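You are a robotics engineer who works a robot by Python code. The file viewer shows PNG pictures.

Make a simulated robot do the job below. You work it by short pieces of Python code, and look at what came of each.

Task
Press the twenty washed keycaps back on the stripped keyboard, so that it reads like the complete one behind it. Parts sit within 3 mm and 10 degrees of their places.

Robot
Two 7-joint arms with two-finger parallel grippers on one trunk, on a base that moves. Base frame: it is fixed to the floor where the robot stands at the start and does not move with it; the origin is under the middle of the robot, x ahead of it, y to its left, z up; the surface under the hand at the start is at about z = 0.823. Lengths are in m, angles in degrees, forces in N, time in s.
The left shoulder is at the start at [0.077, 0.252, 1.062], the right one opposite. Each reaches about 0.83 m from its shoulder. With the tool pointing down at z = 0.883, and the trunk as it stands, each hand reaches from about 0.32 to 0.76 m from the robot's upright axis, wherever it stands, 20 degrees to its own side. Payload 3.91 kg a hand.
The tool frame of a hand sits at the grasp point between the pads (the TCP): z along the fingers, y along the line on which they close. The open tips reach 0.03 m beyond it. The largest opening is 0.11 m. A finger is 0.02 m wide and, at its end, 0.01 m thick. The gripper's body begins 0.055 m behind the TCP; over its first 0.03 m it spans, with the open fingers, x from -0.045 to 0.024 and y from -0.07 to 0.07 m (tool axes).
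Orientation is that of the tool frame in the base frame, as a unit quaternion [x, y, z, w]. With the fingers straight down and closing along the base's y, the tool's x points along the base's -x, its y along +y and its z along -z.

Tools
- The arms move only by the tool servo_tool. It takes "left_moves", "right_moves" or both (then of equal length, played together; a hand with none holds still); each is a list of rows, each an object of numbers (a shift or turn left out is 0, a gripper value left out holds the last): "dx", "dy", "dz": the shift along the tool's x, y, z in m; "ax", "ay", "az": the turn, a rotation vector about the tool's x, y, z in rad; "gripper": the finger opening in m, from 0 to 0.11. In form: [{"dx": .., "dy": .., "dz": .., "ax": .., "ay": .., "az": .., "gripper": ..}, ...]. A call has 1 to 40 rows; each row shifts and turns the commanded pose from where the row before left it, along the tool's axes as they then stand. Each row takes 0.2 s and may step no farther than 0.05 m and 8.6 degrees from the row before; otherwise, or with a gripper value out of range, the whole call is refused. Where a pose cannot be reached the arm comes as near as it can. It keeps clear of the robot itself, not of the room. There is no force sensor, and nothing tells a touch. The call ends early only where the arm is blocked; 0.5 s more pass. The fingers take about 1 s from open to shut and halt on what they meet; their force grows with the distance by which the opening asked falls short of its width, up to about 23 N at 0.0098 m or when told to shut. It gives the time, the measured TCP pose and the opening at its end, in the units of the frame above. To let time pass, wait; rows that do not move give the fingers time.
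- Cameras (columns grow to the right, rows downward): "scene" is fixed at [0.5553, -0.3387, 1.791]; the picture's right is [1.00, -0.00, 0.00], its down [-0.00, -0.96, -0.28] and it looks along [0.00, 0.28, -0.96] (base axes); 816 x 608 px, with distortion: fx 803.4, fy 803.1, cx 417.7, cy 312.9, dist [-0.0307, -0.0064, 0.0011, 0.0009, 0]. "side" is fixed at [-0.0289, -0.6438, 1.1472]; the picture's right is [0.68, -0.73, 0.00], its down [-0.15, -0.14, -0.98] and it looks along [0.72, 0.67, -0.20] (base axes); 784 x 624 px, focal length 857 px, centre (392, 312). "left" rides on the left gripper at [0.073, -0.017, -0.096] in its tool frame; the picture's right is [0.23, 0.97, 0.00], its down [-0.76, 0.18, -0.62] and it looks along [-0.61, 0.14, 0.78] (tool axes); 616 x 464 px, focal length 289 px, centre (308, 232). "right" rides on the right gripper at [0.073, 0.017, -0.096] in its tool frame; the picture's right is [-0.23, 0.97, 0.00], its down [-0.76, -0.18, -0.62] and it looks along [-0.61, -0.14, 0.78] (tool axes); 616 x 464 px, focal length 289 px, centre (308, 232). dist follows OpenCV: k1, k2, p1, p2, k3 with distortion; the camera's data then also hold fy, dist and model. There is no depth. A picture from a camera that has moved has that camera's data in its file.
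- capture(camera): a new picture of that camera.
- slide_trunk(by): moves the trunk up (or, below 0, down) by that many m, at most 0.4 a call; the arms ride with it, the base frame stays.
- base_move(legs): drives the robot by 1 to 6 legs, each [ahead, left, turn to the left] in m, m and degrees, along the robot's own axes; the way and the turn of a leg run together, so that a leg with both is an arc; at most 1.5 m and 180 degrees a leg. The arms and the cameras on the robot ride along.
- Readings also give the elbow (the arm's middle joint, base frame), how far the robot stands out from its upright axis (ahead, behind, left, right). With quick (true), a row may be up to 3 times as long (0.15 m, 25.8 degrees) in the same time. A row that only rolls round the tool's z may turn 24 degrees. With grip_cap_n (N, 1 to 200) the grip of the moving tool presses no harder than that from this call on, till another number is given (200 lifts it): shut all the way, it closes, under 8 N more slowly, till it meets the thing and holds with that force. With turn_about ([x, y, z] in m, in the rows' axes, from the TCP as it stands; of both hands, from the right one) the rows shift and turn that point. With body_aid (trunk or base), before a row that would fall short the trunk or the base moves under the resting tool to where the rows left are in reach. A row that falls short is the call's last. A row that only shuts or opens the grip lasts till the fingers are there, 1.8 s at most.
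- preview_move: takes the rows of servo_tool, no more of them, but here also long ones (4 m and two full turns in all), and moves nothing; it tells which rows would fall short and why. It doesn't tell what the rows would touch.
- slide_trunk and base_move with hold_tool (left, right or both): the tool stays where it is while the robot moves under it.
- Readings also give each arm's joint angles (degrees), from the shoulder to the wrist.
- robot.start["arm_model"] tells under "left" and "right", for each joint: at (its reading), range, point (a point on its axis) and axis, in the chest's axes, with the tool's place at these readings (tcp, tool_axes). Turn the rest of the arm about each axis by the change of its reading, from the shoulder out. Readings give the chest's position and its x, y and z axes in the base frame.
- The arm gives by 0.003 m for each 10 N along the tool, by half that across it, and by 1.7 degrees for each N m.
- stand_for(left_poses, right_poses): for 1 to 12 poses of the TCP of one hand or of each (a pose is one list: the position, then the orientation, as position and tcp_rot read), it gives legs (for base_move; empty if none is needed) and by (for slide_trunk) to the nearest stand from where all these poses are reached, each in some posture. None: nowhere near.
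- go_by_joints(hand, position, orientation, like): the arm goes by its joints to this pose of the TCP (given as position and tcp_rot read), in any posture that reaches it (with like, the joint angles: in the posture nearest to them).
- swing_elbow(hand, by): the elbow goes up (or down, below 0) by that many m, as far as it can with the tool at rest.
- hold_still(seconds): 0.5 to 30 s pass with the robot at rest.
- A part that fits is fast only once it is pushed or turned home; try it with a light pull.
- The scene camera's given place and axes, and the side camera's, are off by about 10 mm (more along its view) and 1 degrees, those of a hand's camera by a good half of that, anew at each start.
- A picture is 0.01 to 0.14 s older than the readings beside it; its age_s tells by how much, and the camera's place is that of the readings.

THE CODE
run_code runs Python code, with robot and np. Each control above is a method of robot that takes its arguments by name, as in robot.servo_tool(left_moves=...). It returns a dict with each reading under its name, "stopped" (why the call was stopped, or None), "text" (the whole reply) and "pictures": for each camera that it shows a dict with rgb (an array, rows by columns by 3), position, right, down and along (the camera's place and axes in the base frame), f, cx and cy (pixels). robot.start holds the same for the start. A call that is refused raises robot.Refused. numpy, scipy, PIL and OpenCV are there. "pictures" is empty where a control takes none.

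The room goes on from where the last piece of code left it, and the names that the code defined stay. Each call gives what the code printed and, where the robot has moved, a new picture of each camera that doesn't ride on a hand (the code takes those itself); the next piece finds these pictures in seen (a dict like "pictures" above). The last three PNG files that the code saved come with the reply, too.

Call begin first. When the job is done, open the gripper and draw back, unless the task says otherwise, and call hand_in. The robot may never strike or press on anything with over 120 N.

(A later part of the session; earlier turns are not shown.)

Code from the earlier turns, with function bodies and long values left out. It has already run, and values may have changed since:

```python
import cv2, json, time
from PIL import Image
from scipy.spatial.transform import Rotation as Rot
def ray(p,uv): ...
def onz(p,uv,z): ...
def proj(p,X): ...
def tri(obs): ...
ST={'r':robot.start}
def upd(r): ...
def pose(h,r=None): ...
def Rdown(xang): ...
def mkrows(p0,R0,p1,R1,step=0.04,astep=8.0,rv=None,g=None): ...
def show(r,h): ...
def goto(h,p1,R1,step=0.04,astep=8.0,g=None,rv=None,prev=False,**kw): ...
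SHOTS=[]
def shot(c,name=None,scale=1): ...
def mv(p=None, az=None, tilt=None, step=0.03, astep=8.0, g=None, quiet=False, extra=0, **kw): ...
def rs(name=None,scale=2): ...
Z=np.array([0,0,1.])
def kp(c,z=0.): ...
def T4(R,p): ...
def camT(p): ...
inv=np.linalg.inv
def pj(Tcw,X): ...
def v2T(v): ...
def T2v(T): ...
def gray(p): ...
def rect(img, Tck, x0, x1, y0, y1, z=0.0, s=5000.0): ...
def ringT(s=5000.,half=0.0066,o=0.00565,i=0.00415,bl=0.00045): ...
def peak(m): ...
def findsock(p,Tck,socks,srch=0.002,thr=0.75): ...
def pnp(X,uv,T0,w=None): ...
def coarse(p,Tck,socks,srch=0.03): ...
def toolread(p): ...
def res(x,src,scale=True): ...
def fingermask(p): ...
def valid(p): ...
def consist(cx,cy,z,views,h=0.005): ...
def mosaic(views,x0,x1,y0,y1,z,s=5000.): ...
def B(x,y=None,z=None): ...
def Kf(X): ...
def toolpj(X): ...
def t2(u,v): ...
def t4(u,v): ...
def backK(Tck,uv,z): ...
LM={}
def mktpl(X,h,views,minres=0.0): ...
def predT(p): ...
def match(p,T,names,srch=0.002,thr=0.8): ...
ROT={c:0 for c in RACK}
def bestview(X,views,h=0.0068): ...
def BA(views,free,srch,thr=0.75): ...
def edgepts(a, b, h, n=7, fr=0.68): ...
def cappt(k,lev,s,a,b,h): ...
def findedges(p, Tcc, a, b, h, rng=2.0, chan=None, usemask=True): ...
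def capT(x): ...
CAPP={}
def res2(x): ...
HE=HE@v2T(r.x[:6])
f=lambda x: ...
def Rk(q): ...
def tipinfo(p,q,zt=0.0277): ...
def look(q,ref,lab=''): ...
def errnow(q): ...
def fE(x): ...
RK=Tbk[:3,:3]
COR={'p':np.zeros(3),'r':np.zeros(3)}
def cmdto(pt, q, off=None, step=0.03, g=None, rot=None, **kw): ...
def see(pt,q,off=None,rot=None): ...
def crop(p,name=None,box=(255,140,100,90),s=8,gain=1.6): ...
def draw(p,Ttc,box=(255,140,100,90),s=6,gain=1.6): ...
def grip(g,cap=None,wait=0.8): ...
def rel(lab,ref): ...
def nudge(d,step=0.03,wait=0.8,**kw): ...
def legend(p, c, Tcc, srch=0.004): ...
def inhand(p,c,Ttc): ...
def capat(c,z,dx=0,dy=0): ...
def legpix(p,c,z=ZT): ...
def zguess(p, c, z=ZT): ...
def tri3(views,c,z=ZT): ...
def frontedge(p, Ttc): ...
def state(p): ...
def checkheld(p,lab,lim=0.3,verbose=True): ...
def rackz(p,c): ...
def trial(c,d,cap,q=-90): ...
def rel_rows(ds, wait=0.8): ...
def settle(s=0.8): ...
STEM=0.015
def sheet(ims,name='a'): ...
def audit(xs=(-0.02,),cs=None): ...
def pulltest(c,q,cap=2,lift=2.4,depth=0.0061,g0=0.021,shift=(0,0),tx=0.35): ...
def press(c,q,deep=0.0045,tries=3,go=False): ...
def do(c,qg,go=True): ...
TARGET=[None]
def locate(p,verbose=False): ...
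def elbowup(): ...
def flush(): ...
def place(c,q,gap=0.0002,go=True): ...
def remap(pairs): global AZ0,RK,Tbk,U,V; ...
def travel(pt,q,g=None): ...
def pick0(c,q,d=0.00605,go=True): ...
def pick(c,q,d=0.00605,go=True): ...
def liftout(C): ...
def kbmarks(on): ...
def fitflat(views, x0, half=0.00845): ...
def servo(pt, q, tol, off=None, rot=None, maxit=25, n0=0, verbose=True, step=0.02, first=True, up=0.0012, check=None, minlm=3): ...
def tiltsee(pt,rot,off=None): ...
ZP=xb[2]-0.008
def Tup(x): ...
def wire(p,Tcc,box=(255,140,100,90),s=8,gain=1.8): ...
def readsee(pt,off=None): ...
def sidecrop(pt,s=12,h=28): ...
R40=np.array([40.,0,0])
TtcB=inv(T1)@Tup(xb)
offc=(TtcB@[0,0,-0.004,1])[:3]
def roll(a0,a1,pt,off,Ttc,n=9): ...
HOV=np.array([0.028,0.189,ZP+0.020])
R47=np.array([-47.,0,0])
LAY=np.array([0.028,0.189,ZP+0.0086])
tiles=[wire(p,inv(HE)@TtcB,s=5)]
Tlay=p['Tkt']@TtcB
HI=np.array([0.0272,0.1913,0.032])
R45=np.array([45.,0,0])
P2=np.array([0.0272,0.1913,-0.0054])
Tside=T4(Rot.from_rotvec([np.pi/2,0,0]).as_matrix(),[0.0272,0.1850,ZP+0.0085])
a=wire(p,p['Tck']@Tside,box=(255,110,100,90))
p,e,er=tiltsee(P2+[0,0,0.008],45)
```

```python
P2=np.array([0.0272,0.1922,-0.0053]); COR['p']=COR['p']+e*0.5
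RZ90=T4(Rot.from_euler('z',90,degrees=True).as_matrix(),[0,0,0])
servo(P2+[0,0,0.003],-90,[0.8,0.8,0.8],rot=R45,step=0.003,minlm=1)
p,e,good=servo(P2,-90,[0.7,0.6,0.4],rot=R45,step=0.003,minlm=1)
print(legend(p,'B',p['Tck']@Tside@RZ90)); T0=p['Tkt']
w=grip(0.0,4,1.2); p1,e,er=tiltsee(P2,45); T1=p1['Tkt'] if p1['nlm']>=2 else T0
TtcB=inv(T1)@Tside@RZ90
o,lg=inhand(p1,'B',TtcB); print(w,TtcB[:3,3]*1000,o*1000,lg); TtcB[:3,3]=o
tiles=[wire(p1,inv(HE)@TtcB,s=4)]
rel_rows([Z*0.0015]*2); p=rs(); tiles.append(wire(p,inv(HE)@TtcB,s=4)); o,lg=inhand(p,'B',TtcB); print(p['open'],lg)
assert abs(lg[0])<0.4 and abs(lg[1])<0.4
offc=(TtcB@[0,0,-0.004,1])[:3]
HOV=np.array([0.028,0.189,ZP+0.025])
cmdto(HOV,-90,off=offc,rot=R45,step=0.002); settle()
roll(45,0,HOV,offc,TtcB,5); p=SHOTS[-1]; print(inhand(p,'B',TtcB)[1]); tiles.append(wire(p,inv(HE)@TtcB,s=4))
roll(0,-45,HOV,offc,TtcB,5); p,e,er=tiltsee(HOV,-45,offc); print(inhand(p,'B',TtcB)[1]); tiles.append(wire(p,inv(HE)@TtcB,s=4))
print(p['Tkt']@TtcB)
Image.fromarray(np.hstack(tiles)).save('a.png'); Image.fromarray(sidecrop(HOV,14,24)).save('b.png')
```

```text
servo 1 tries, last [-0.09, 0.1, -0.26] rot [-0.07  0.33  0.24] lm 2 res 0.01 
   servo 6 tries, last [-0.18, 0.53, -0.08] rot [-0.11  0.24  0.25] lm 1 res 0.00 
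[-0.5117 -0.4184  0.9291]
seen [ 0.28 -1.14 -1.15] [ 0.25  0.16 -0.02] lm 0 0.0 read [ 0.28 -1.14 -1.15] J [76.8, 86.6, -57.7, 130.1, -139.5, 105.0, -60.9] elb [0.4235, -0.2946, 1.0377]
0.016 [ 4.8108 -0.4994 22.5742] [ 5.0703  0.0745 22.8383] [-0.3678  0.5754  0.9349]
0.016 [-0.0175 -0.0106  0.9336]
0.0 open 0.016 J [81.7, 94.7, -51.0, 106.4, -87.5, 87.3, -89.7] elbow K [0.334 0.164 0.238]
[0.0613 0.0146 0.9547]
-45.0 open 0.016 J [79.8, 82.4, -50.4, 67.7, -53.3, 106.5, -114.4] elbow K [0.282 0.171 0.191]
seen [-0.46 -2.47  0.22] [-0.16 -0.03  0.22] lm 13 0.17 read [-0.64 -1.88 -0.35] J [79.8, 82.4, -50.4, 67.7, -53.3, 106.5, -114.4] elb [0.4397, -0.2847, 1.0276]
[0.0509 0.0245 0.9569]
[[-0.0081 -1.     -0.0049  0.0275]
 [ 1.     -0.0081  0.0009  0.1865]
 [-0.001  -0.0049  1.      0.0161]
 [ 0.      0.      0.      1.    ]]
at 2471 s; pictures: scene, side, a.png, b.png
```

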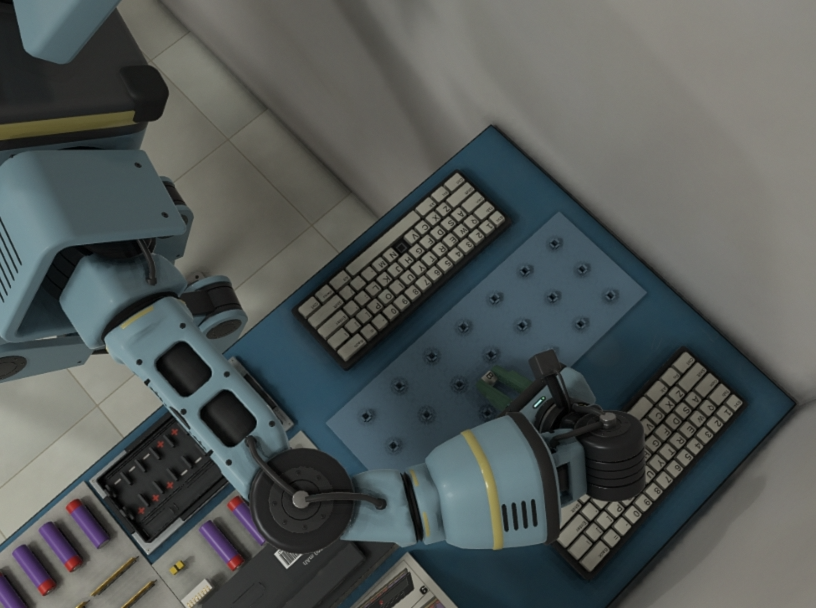

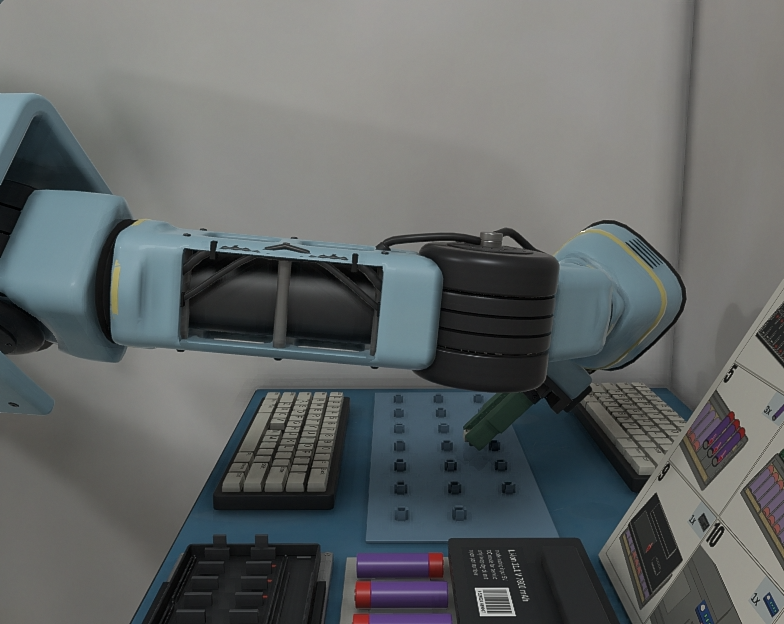

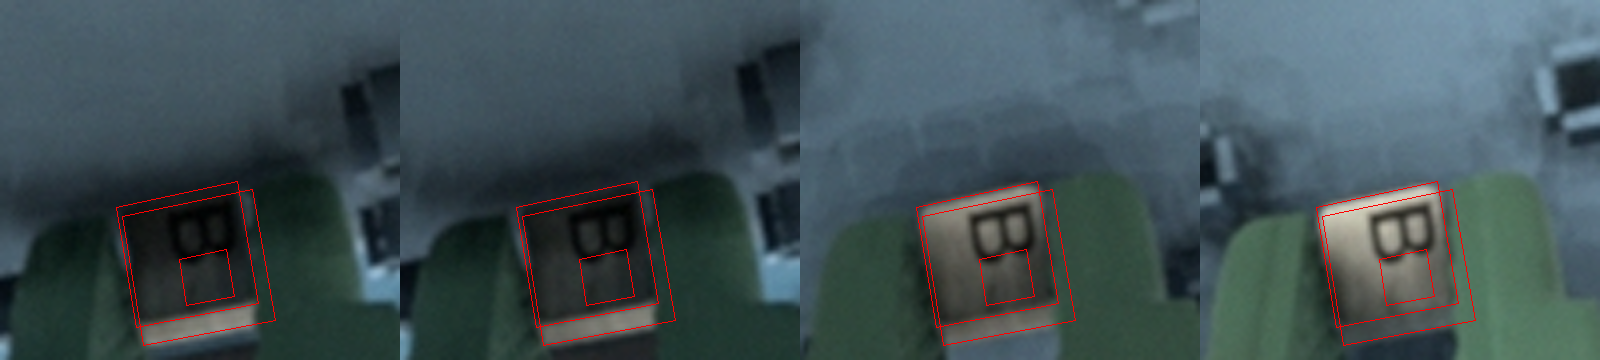

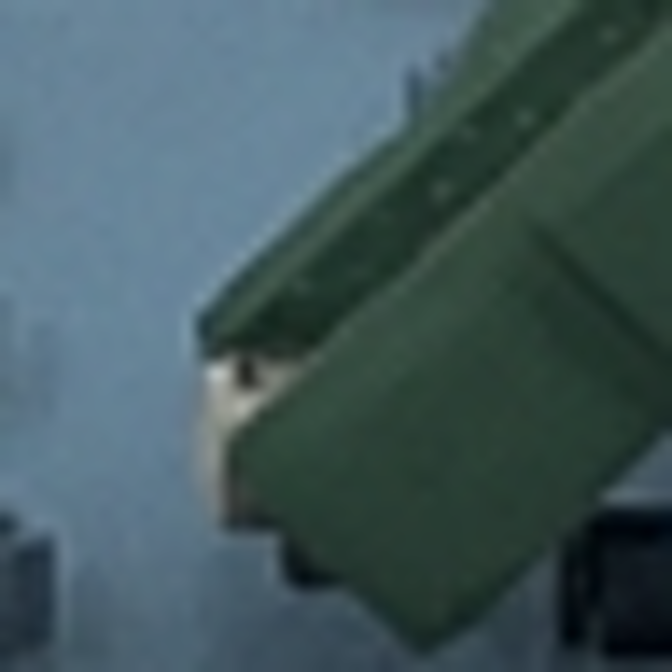

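```python
RM=np.array([-45.,0,0]); COR['p']=COR['p']+e
offs=(TtcB@[0,0,-0.015,1])[:3]; HO=LM['hU']['X'].copy()
def chkB(p):
    o,lg=inhand(p,'B',TtcB)
    if lg is None or np.abs(lg[:2]).max()>0.35: wire(p,inv(HE)@TtcB); raise RuntimeError('B moved in the grip %s'%lg)
cmdto(HOV+[0,0,0.006],-90,off=offc,rot=RM,step=0.003)
servo(HO+[0,0,0.011],-90,[1,1,1],off=offs,rot=RM,step=0.005,check=chkB)
p,e,good=servo(HO+[0,0,0.002],-90,[0.25,0.3,0.6],off=offs,rot=RM,step=0.003,check=chkB)
sd=shot('side'); a=crop(sd,None,(431,421,36,36),24,1.7)
Image.fromarray(a).save('b.png'); Image.fromarray(wire(p,inv(HE)@TtcB)).save('a.png')
```

```text
servo 1 tries, last [-0.34, -0.59, 0.61] rot [-0.11  0.01  0.19] lm 11 res 0.12 
   servo 25 tries, last [0.32, 0.79, 0.0] rot [-0.16  0.02  0.17] lm 11 res 0.18 NOT IN TOL [[-0.33, 0.19, -0.37], [-0.35, 0.17, -0.33], [-0.39, 0.14, -1.37], [-0.39, 0.15, 0.06], [0.25, -0.64, 0.07], [0.32, 0.79, 0.0]]
at 2507 s; pictures: scene, side, b.png, a.png
```

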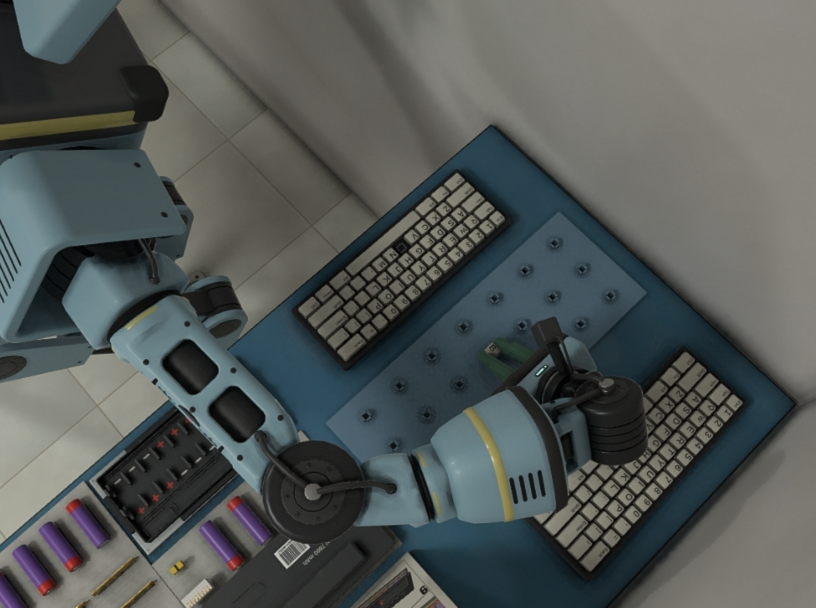

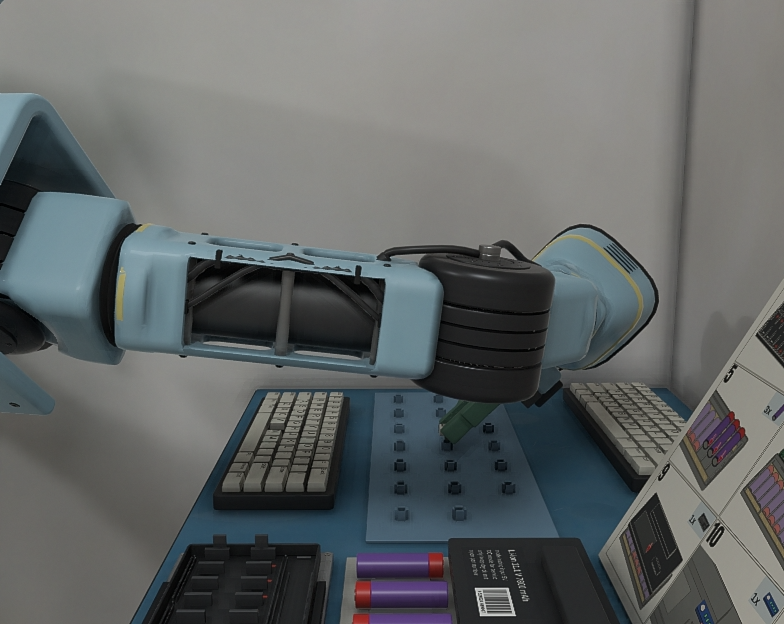

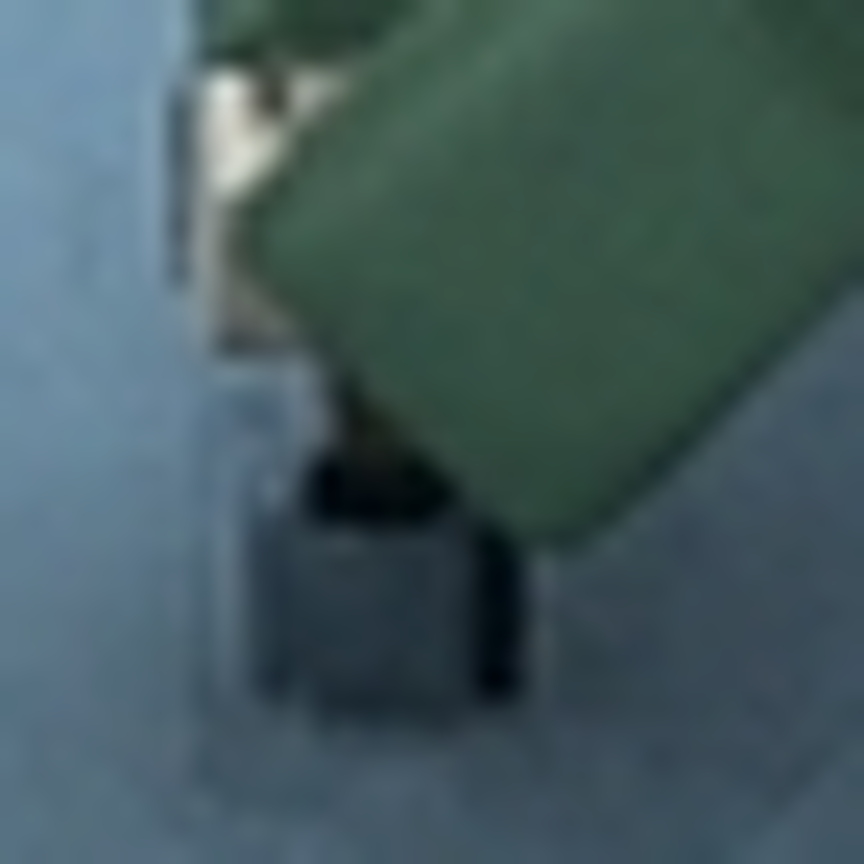

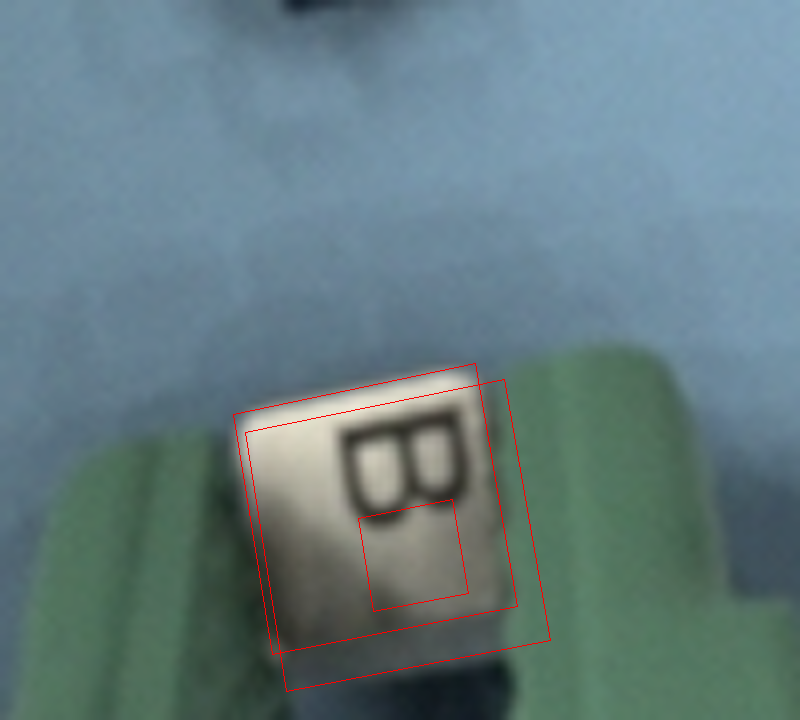

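```python
s0=robot.start['pictures']['side']['rgb'].astype(float)
def warm(im): return im[...,0]-im[...,2]
sds=[shot('side')['rgb'].astype(float) for _ in range(3)]; s1=np.mean(sds,0)
print('start');  
for v in range(429,446): print(v,warm(s0)[v,436:445].round(0).astype(int),s0[v,436:445,0].round(0).astype(int))
print('now')
for v in range(422,442): print(v,warm(s1)[v,436:447].round(0).astype(int),s1[v,436:447,0].round(0).astype(int))
Image.fromarray(np.hstack([cv2.resize(np.clip(s[421:457,431:467]*1.7,0,255).astype(np.uint8),None,fx=20,fy=20,interpolation=cv2.INTER_CUBIC) for s in (s0,s1)])).save('b.png')
```

```text
start
429 [-21 -19 -16 -12 -13 -14 -15 -15 -15] [40 46 30 10 12 27 22 21 22]
430 [-21 -19 -16 -12 -10 -12 -12 -12 -12] [45 44 26 11  7 28 22 21 20]
431 [-21 -19 -15  -9  -5  -5  -5  -5  -3] [44 50 30 10 33 50 36 49 51]
432 [-21 -19 -14  -5   1   2   3   3   4] [ 46  48  31  47 126  93  53 122 128]
433 [-21 -19 -13  -3   4   7   7   8   8] [ 47  46  41  64 114  87  43  96 113]
434 [-21 -19 -13  -3   5   8  10  10   9] [ 49  41  45  68 107 113 113  95  83]
435 [-22 -19 -13  -3   5   8   9  10  10] [ 49  44  45  76  97 108 108 109 108]
436 [-23 -20 -13  -3   5   7   6   7   8] [ 46  42  44  75  86 104 106 108 107]
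437 [-23 -20 -12  -3   3   4   4   4   4] [48 45 49 75 75 83 81 82 82]
438 [-23 -21 -14  -4   2   3   3   2   3] [50 48 51 75 75 78 77 76 78]
439 [-25 -22 -14  -3   2   3   1   1   2] [50 50 50 76 77 77 76 77 78]
440 [-26 -22 -15  -5   1   2   1   0   2] [52 51 51 74 74 75 76 76 78]
441 [-25 -23 -16  -5   0   1   1   1   2] [52 52 53 73 73 73 74 75 77]
442 [-26 -24 -17  -8  -1   0   1   1   1] [52 51 54 70 74 74 75 77 77]
443 [-26 -24 -20 -13  -7  -3  -3  -2  -2] [53 52 53 61 61 72 68 68 67]
444 [-26 -26 -23 -19 -15 -11  -8  -7  -8] [51 51 52 48 54 27 17 19 37]
445 [-26 -26 -24 -22 -20 -15 -12 -12 -13] [49 48 51 47 53 24 13 12 32]
now
422 [-33 -32 -27 -17 -10  -6  -5  -5  -5  -5  -6] [70 71 75 47 41 30 28 25 26 26 26]
423 [-33 -31 -25 -15  -6  -2  -2  -2  -2  -4  -5] [69 71 69 45 36 29 40 40 38 41 41]
424 [-33 -30 -22 -10   0   2   2   1  -1  -3  -6] [ 69  72  64  78 118  70  41  83  77  53  40]
425 [-32 -28 -18  -6   3   6   4   1  -1  -5  -7] [ 68  73  47  88 123  81  44  78  55  39  37]
426 [-32 -28 -17  -4   5   6   3  -1  -4  -7  -8] [ 68  73  44  89 120 104  84  52  39  37  38]
427 [-32 -28 -16  -3   4   4   1  -4  -6  -8  -8] [ 67  72  45  84 119 120  77  40  39  39  42]
428 [-32 -27 -17  -4   3   2  -3  -6  -8  -8  -8] [ 67  72  51  83 115  84  40  37  39  42  42]
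429 [-31 -26 -16  -5   0  -1  -5  -7  -8  -8  -8] [66 71 51 79 70 41 33 38 41 39 38]
430 [-31 -26 -17  -5  -2  -4  -6  -7  -8  -8  -8] [64 70 46 81 58 36 36 40 38 37 36]
431 [-30 -26 -17  -6  -2  -4  -6  -8  -8  -8  -8] [64 69 53 83 52 33 37 35 34 34 34]
432 [-30 -27 -19  -8  -1  -2  -5  -7  -8  -8  -8] [63 64 52 76 58 41 33 32 32 33 32]
433 [-30 -28 -21 -10  -2  -1  -3  -6  -7  -8  -8] [62 65 68 74 59 55 40 31 31 31 32]
434 [-30 -28 -24 -14  -5  -2  -3  -5  -7  -8  -8] [63 64 66 71 53 50 53 34 29 30 31]
435 [-30 -29 -26 -19 -12  -8  -8  -8  -8  -8  -8] [62 62 61 61 38 41 44 42 28 30 30]
436 [-30 -29 -27 -24 -20 -18 -17 -14 -10  -7  -7] [61 61 61 59 64 60 57 60 37 24 31]
437 [-30 -30 -28 -26 -24 -23 -22 -18 -12  -7  -6] [63 61 61 58 53 48 49 58 39 13 26]
438 [-30 -30 -28 -27 -25 -23 -22 -19 -12  -6  -4] [61 59 60 52 51 43 45 56 46 14 14]
439 [-30 -29 -28 -27 -25 -24 -22 -18 -12  -5  -3] [61 60 60 52 52 52 47 48 35 16 16]
440 [-29 -28 -27 -27 -25 -23 -21 -16 -10  -6  -4] [57 56 57 49 53 49 46 36  5  6 11]
441 [-29 -28 -27 -26 -25 -22 -20 -15 -10  -7  -6] [57 55 55 50 52 44 51 27  0  3  4]
at 2507 s; pictures: b.png
```

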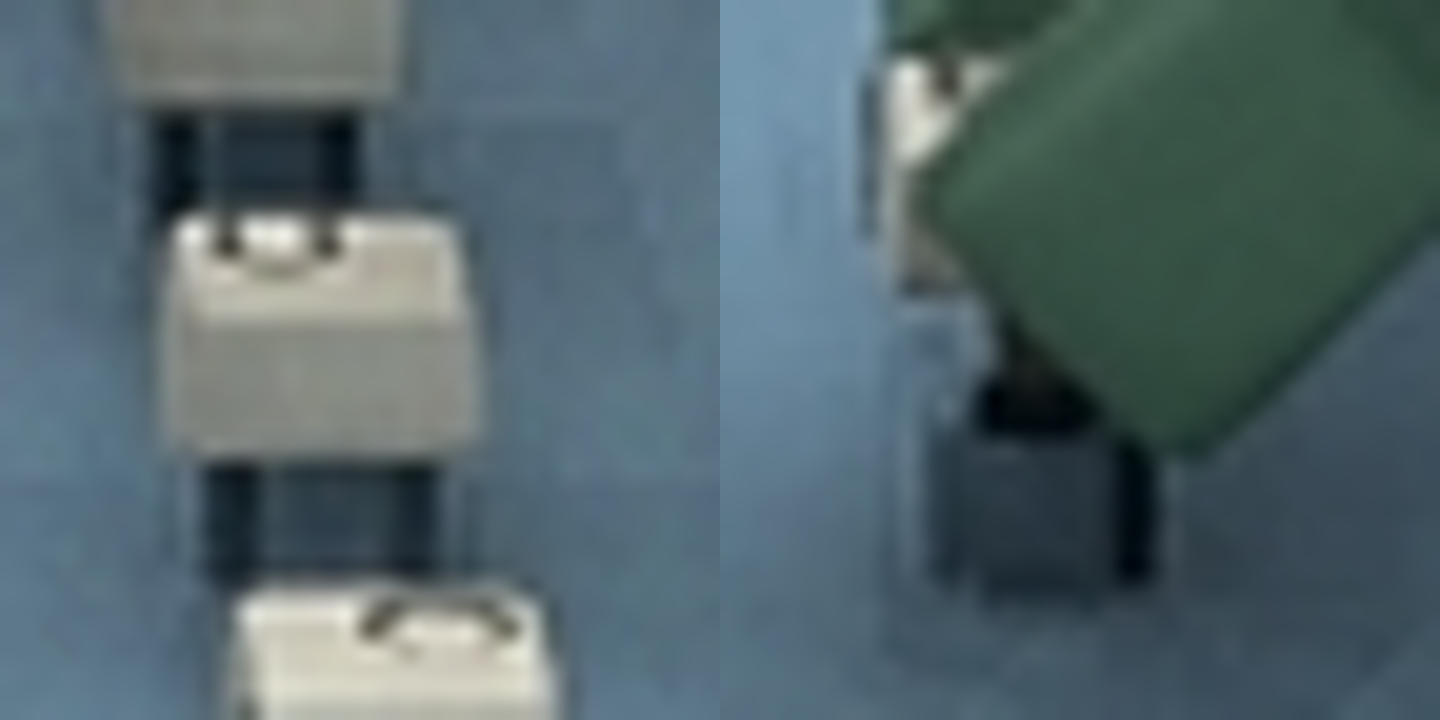

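```python
print(HO,offs,RM,TtcB.round(4),CAPP['B'],CAPP['U'],CAPP['W'],LM['rB']['X'],LM['rW']['X'],LM['rB']['h'],LM['rB']['t'].shape,ROT,STEM,TARGET,[n for n in LM if LM[n]['on']])
p,e,er=see(HO+[0,0,0.002],-90,offs,RM); print(e*1000,er,p['nlm'],p['res'])
crop(p,'a',(230,110,150,130),s=6)
Image.fromarray(sidecrop(HO+[0,0,0.005],s=10,h=36)).save('b.png')
```

```text
[ 0.0002  0.1634 -0.0043] [-0.0056  0.      0.0334] [-45.   0.   0.] [[-0.7058 -0.0001  0.7084  0.0051]
 [ 0.0042  1.      0.0044  0.0001]
 [-0.7084  0.0061 -0.7058  0.0228]
 [ 0.      0.      0.      1.    ]] [0.0003 0.1134 0.004  0.0017] [0.0002 0.1634 0.0041 0.0036] [-0.0556  0.1132  0.004   0.0049] [0.0014 0.1131 0.004 ] [-0.0556  0.1122  0.004 ] 0.0068 (69, 69) {'R': 0, 'K': 0, 'W': 90, 'B': 0, 'E': 0, 'M': -90, 'T': 0, 'A': 180, 'Y': 0, 'G': 0, 'U': 90, 'C': 0, 'P': 0, 'D': -90, 'N': 0, 'F': 180, 'S': 0, 'L': 0, 'H': 90, 'V': 0} 0.015 [None] ['hR', 'hK', 'hW', 'hB', 'hE', 'hM', 'hT', 'hA', 'hY', 'hG', 'hU', 'hC', 'hP', 'hD', 'hN', 'hF', 'hS', 'hL', 'hH', 'hV']
[-0.7917 -0.3133  0.0013] [-0.1523  0.0202  0.1707] 11 0.18904684399650837
at 2507 s; pictures: a.png, b.png
```

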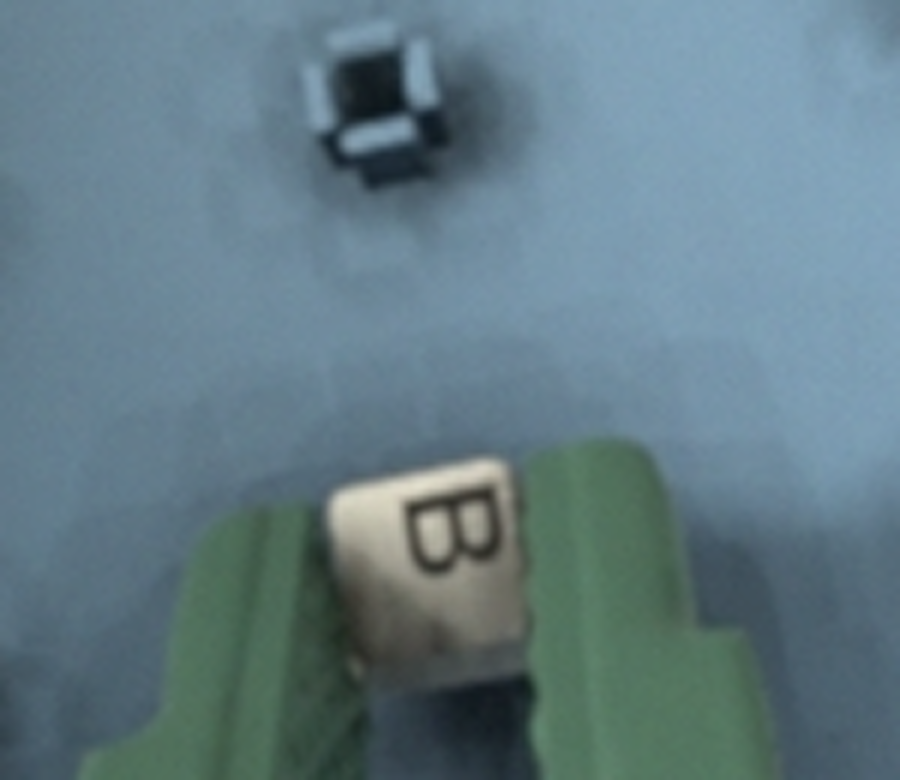

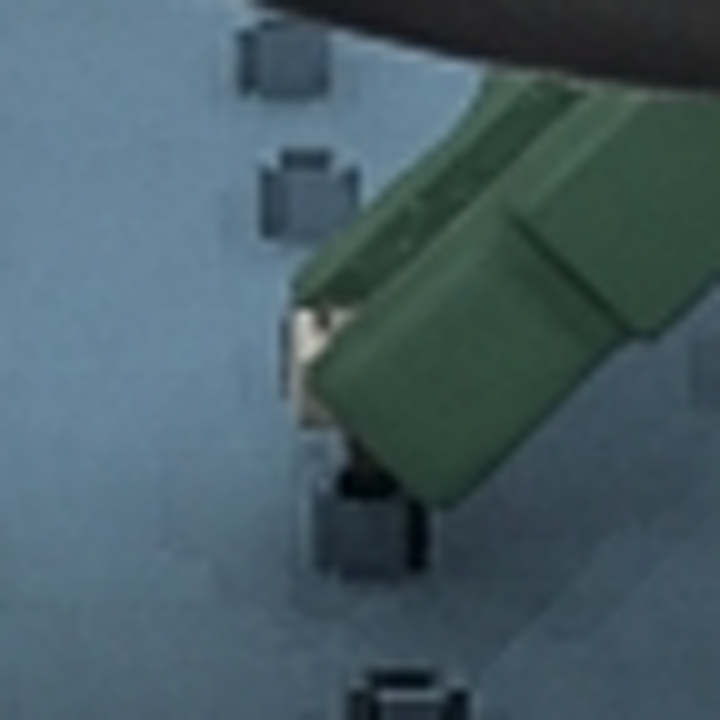

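```python
AIM=HO+[0,-0.0003,0]
p,e,good=servo(AIM+[0,0,0.0018],-90,[0.35,0.35,0.7],off=offs,rot=RM,step=0.003,check=chkB,first=False)
print(e*1000,good,inhand(p,'B',TtcB))
Image.fromarray(sidecrop(HO+[0,0,0.005],s=10,h=36)).save('b.png')
```

```text
servo 2 tries, last [-0.01, 0.13, -0.14] rot [-0.21 -0.    0.18] lm 11 res 0.18 
[-0.1321  0.0118  0.1416] True (array([0.005 , 0.0001, 0.0228]), array([0.0602, 0.0278, 0.954 ]))
at 2508 s; pictures: scene, side, b.png
```

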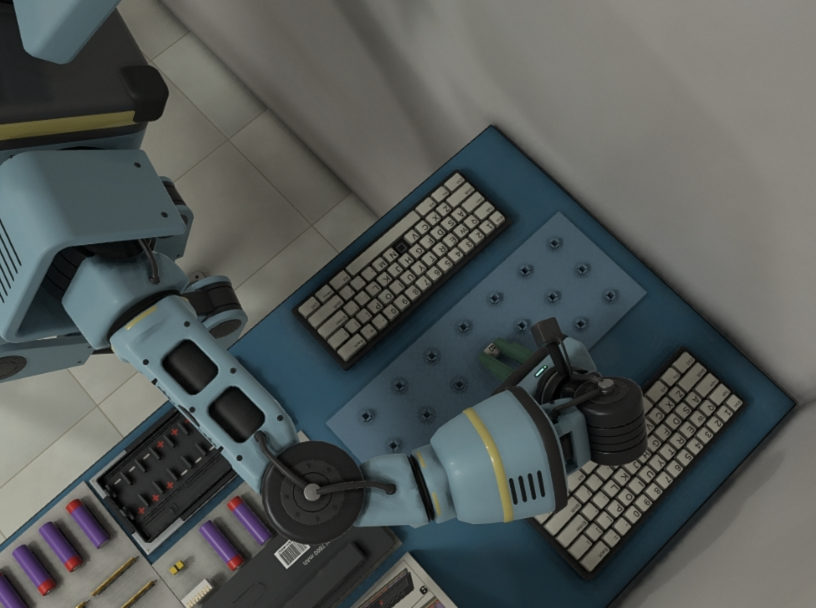

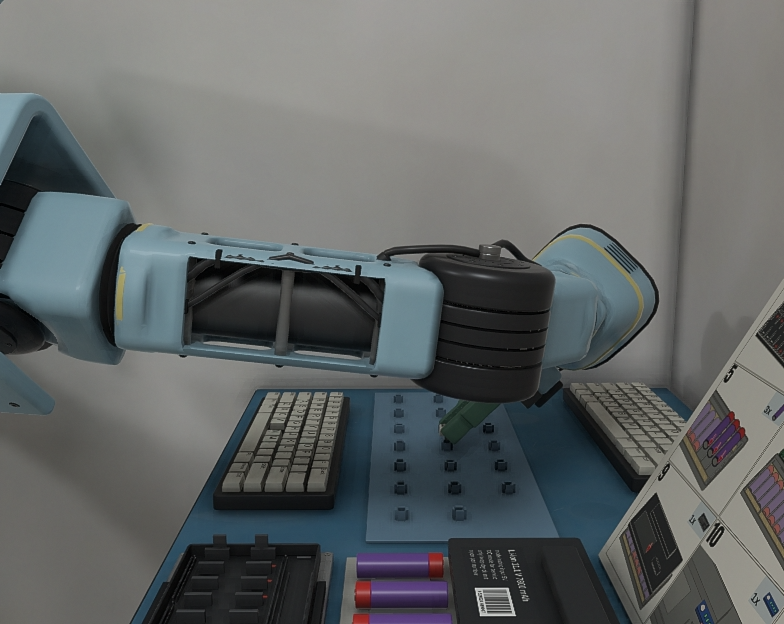

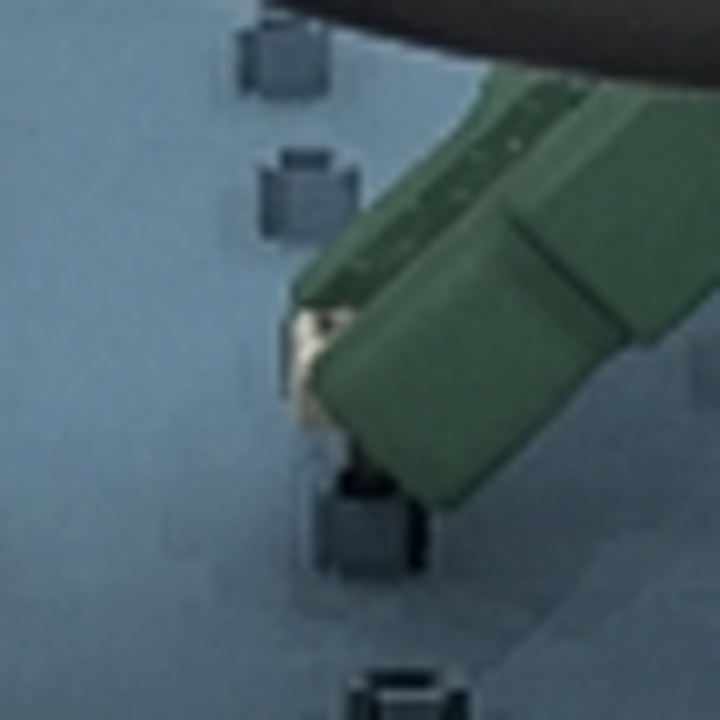

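```python
tiles=[]
for k in range(7):
    p,e,er=see(AIM,-90,offs,RM); o,lg=inhand(p,'B',TtcB); print(k,(e*1000).round(2),er.round(2),lg.round(2),p['open'])
    if k%2==0: tiles.append(sidecrop(HO+[0,0,0.005],s=6,h=30))
    if np.abs(lg[:2]).max()>0.3: print('slip'); break
    if e[2]<-0.0040: break
    if np.abs(e[:2]).max()>0.0006 and e[2]>-0.001: print('off'); break
    d=np.r_[-e[:2]*0.4,-0.0013]; COR['p'][:2]-=d[:2]; rel_rows([RK@d])
tiles.append(sidecrop(HO+[0,0,0.005],s=6,h=30))
Image.fromarray(np.hstack(tiles)).save('b.png')
```

```text
0 [-0.13  0.01  1.94] [-0.21 -0.    0.18] [0.06 0.03 0.95] 0.016
1 [ 0.55  0.73 -0.03] [-0.13  0.01  0.19] [0.06 0.03 0.95] 0.016
off
at 2509 s; pictures: scene, side, b.png
```

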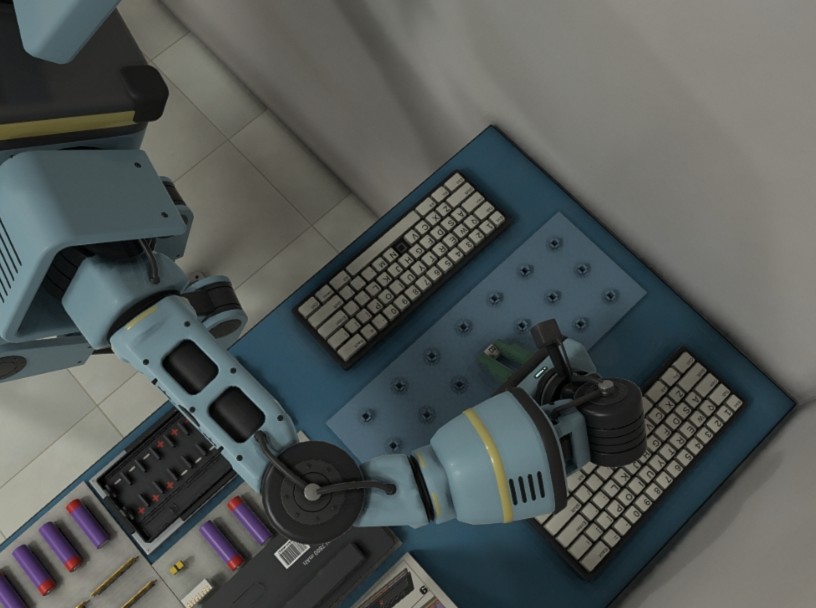

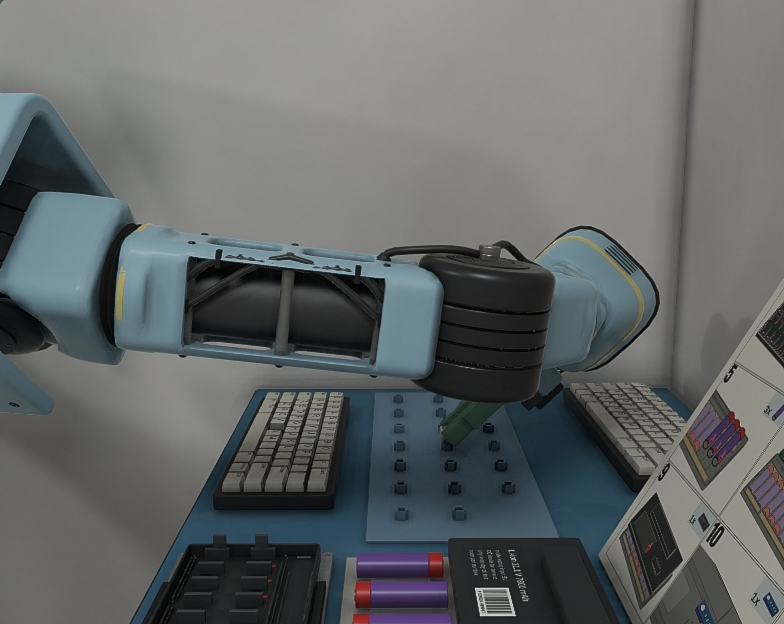

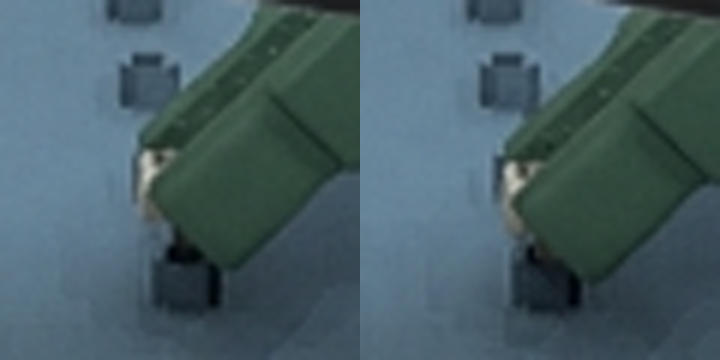

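```python
def lookB():
    p,e,er=see(AIM,-90,offs,RM); o,lg=inhand(p,'B',TtcB)
    print('  ',(e*1000).round(2),er.round(2),lg.round(2),p['open'])
    if np.abs(lg[:2]).max()>0.3: raise RuntimeError('slip')
    return p,e
inside=False
for a in range(8):
    p,e=lookB()
    if e[2]<0.0008:
        d=np.r_[-e[:2]*0.6,0.0015-e[2]]; COR['p'][:2]-=d[:2]; rel_rows([RK@d])
    p,e,good=servo(AIM+[0,0,0.0015],-90,[0.35,0.35,0.7],off=offs,rot=RM,step=0.003,check=chkB,first=False)
    e=e+[0,0,0.0015]
    d=np.r_[-e[:2]*0.5,-0.0003-e[2]]; COR['p'][:2]-=d[:2]; rel_rows([RK@d])
    p,e=lookB()
    if np.abs(e[:2]).max()<=0.00042: inside=True; break
print(inside)
Image.fromarray(sidecrop(HO+[0,0,0.005],s=10,h=30)).save('b.png')
```

```text
[ 0.55  0.73 -0.04] [-0.14  0.01  0.19] [0.06 0.02 0.95] 0.016
   servo 1 tries, last [-0.06, 0.09, 0.48] rot [-0.18  0.02  0.17] lm 11 res 0.16 
   [-0.78 -0.69 -0.03] [-0.19  0.01  0.17] [0.06 0.02 0.95] 0.016
   [-0.77 -0.69 -0.02] [-0.19  0.01  0.17] [0.06 0.03 0.95] 0.016
   servo 1 tries, last [-0.07, 0.07, -0.42] rot [-0.21  0.    0.17] lm 11 res 0.16 
   [-0.13  0.09 -1.04] [-0.2  -0.01  0.21] [0.07 0.02 0.95] 0.016
True
at 2515 s; pictures: scene, side, b.png
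```

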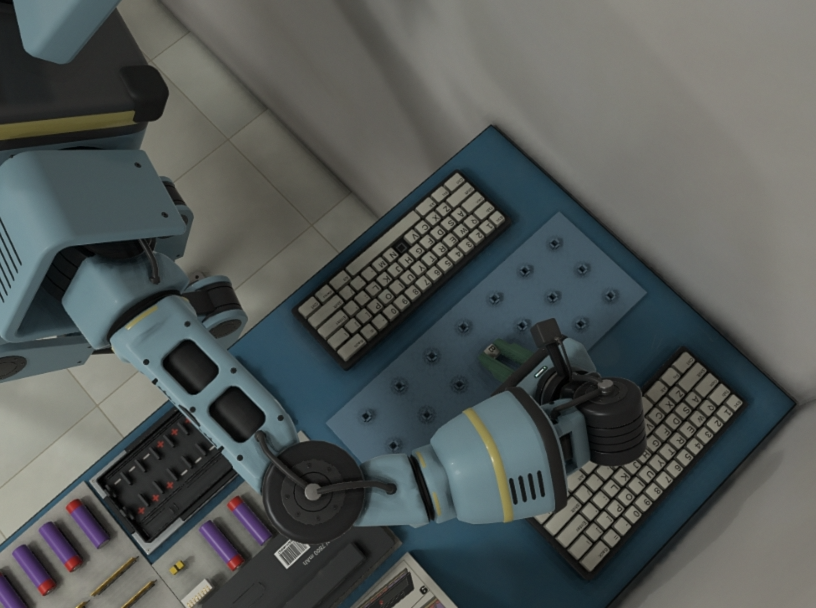

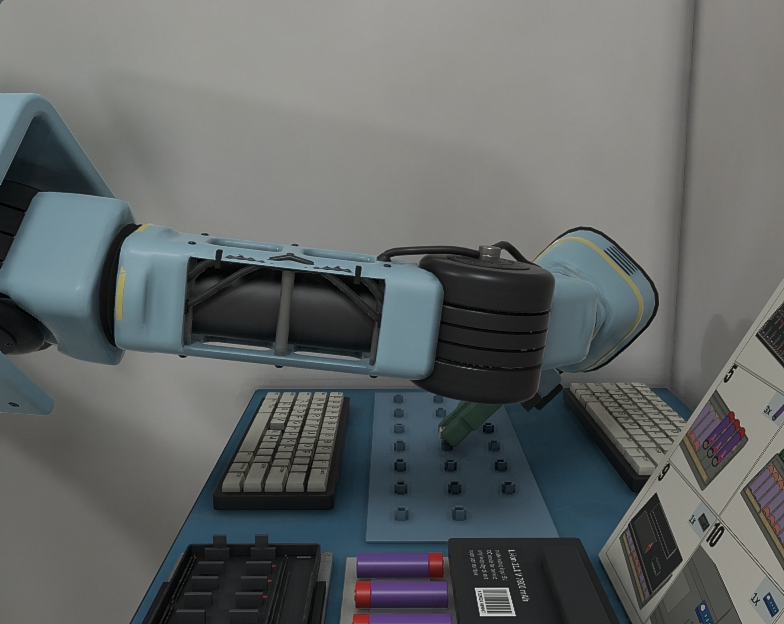

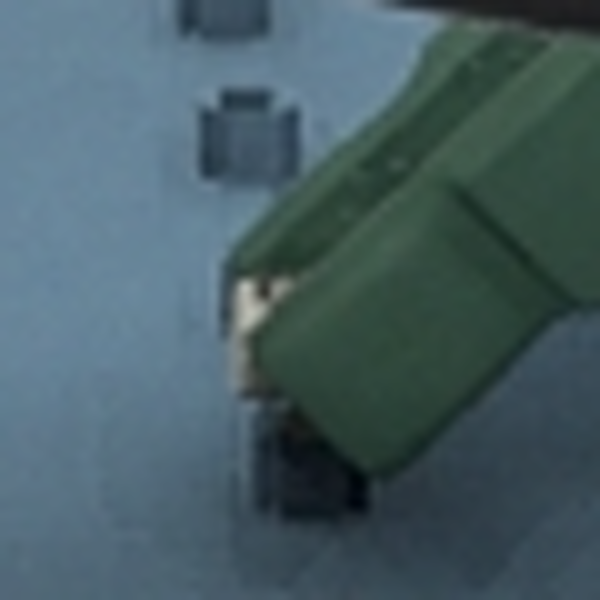

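```python
tiles=[]
for k in range(5):
    d=np.r_[-e[:2]*0.4,-0.0013]; COR['p'][:2]-=d[:2]; rel_rows([RK@d])
    p,e=lookB(); tiles.append(sidecrop(HO+[0,0,0.005],s=6,h=30))
    if e[2]<-0.0040: break
Image.fromarray(np.hstack(tiles)).save('b.png'); crop(p,'a',(230,110,150,130),s=5)
```

```text
[ 0.54 -0.65 -2.03] [-0.2   0.02  0.16] [0.06 0.03 0.95] 0.016
   [ 0.5  -0.61 -3.04] [-0.14 -0.01  0.19] [0.07 0.03 0.95] 0.016
   [ 0.57 -0.04 -3.93] [-0.16  0.08  0.12] [0.06 0.07 0.95] 0.016
   [ 0.53  0.11 -5.94] [-0.12  0.01  0.16] [0.06 0.04 0.95] 0.016
at 2520 s; pictures: scene, side, b.png, a.png
```

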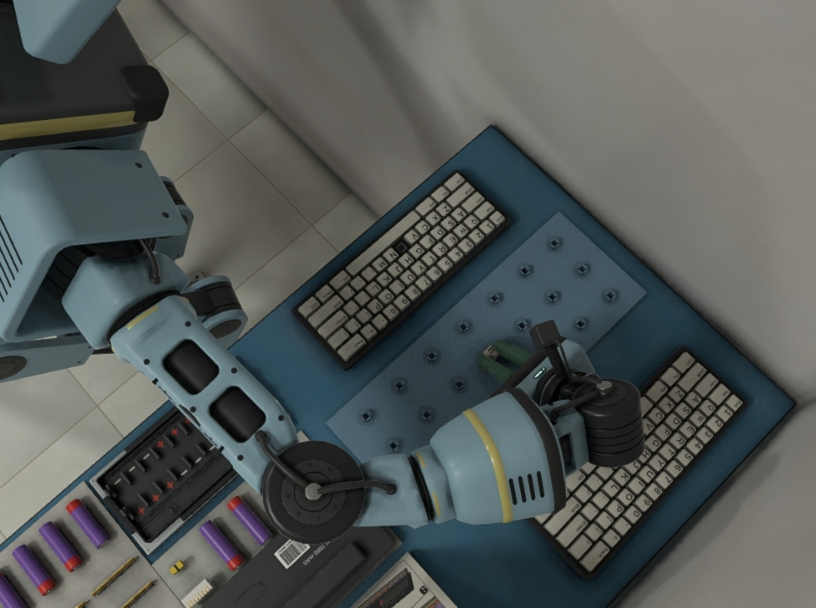

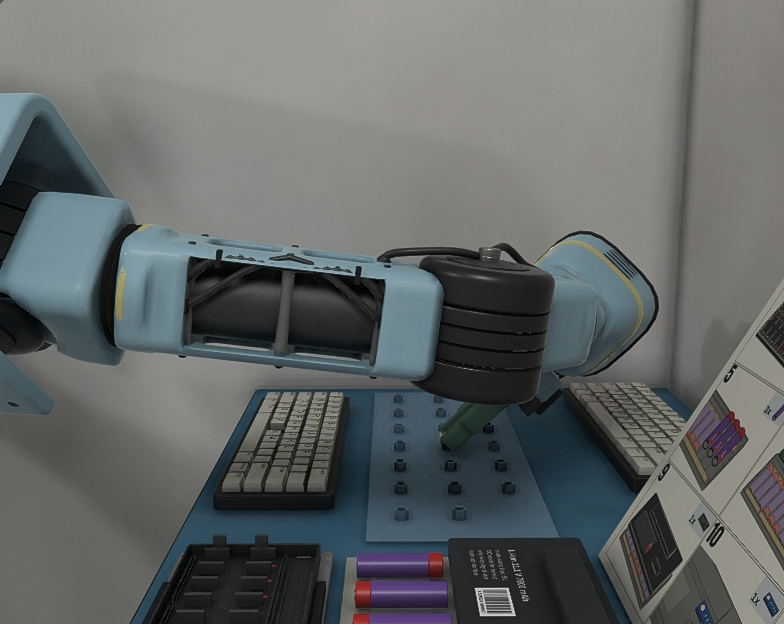

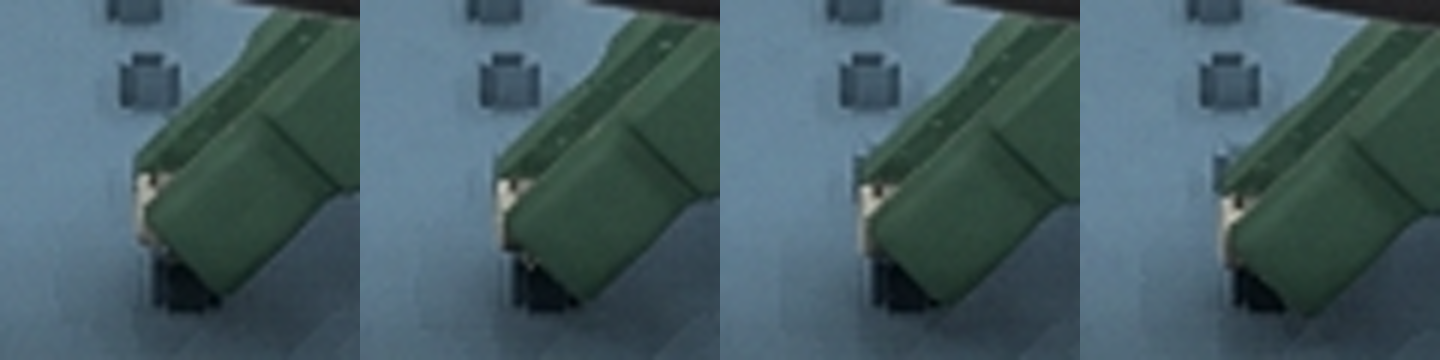

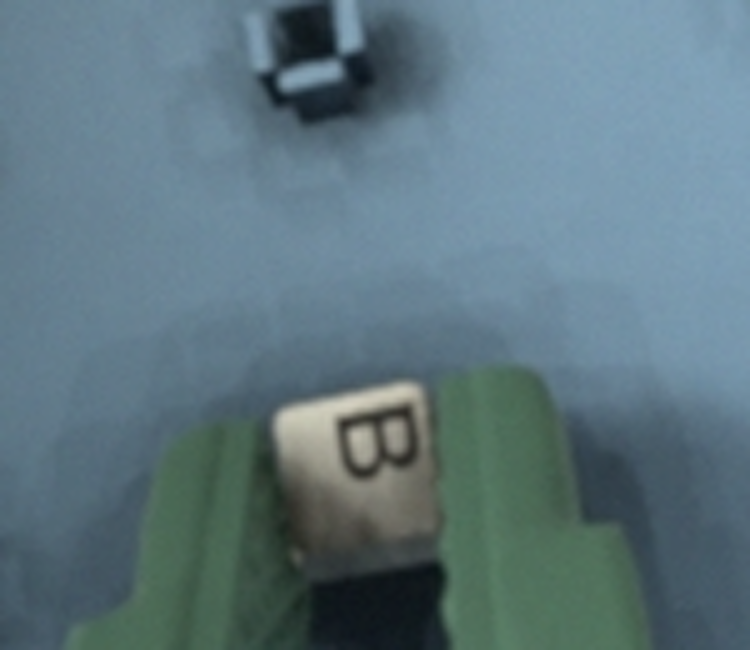

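```python
print(grip(0.028))
p=rs(); locate(p); a1=crop(p,None,(230,110,150,130),s=4)
rel_rows([Z*0.003,Z*0.005,Z*0.008,Z*0.01,Z*0.014])
p=rs(); locate(p); a2=crop(p,None,(200,130,150,130),s=4)
Image.fromarray(np.hstack([a1,a2])).save('a.png')
Image.fromarray(sidecrop(HO+[0,0,0.005],s=10,h=30)).save('b.png')
print(p['Tkt'].round(4))
```

```text
0.0282
[[ 0.002  -1.      0.0029 -0.0008]
 [-0.7022 -0.0035 -0.712   0.1843]
 [ 0.712  -0.0006 -0.7022  0.0586]
 [ 0.      0.      0.      1.    ]]
at 2524 s; pictures: scene, side, a.png, b.png
```

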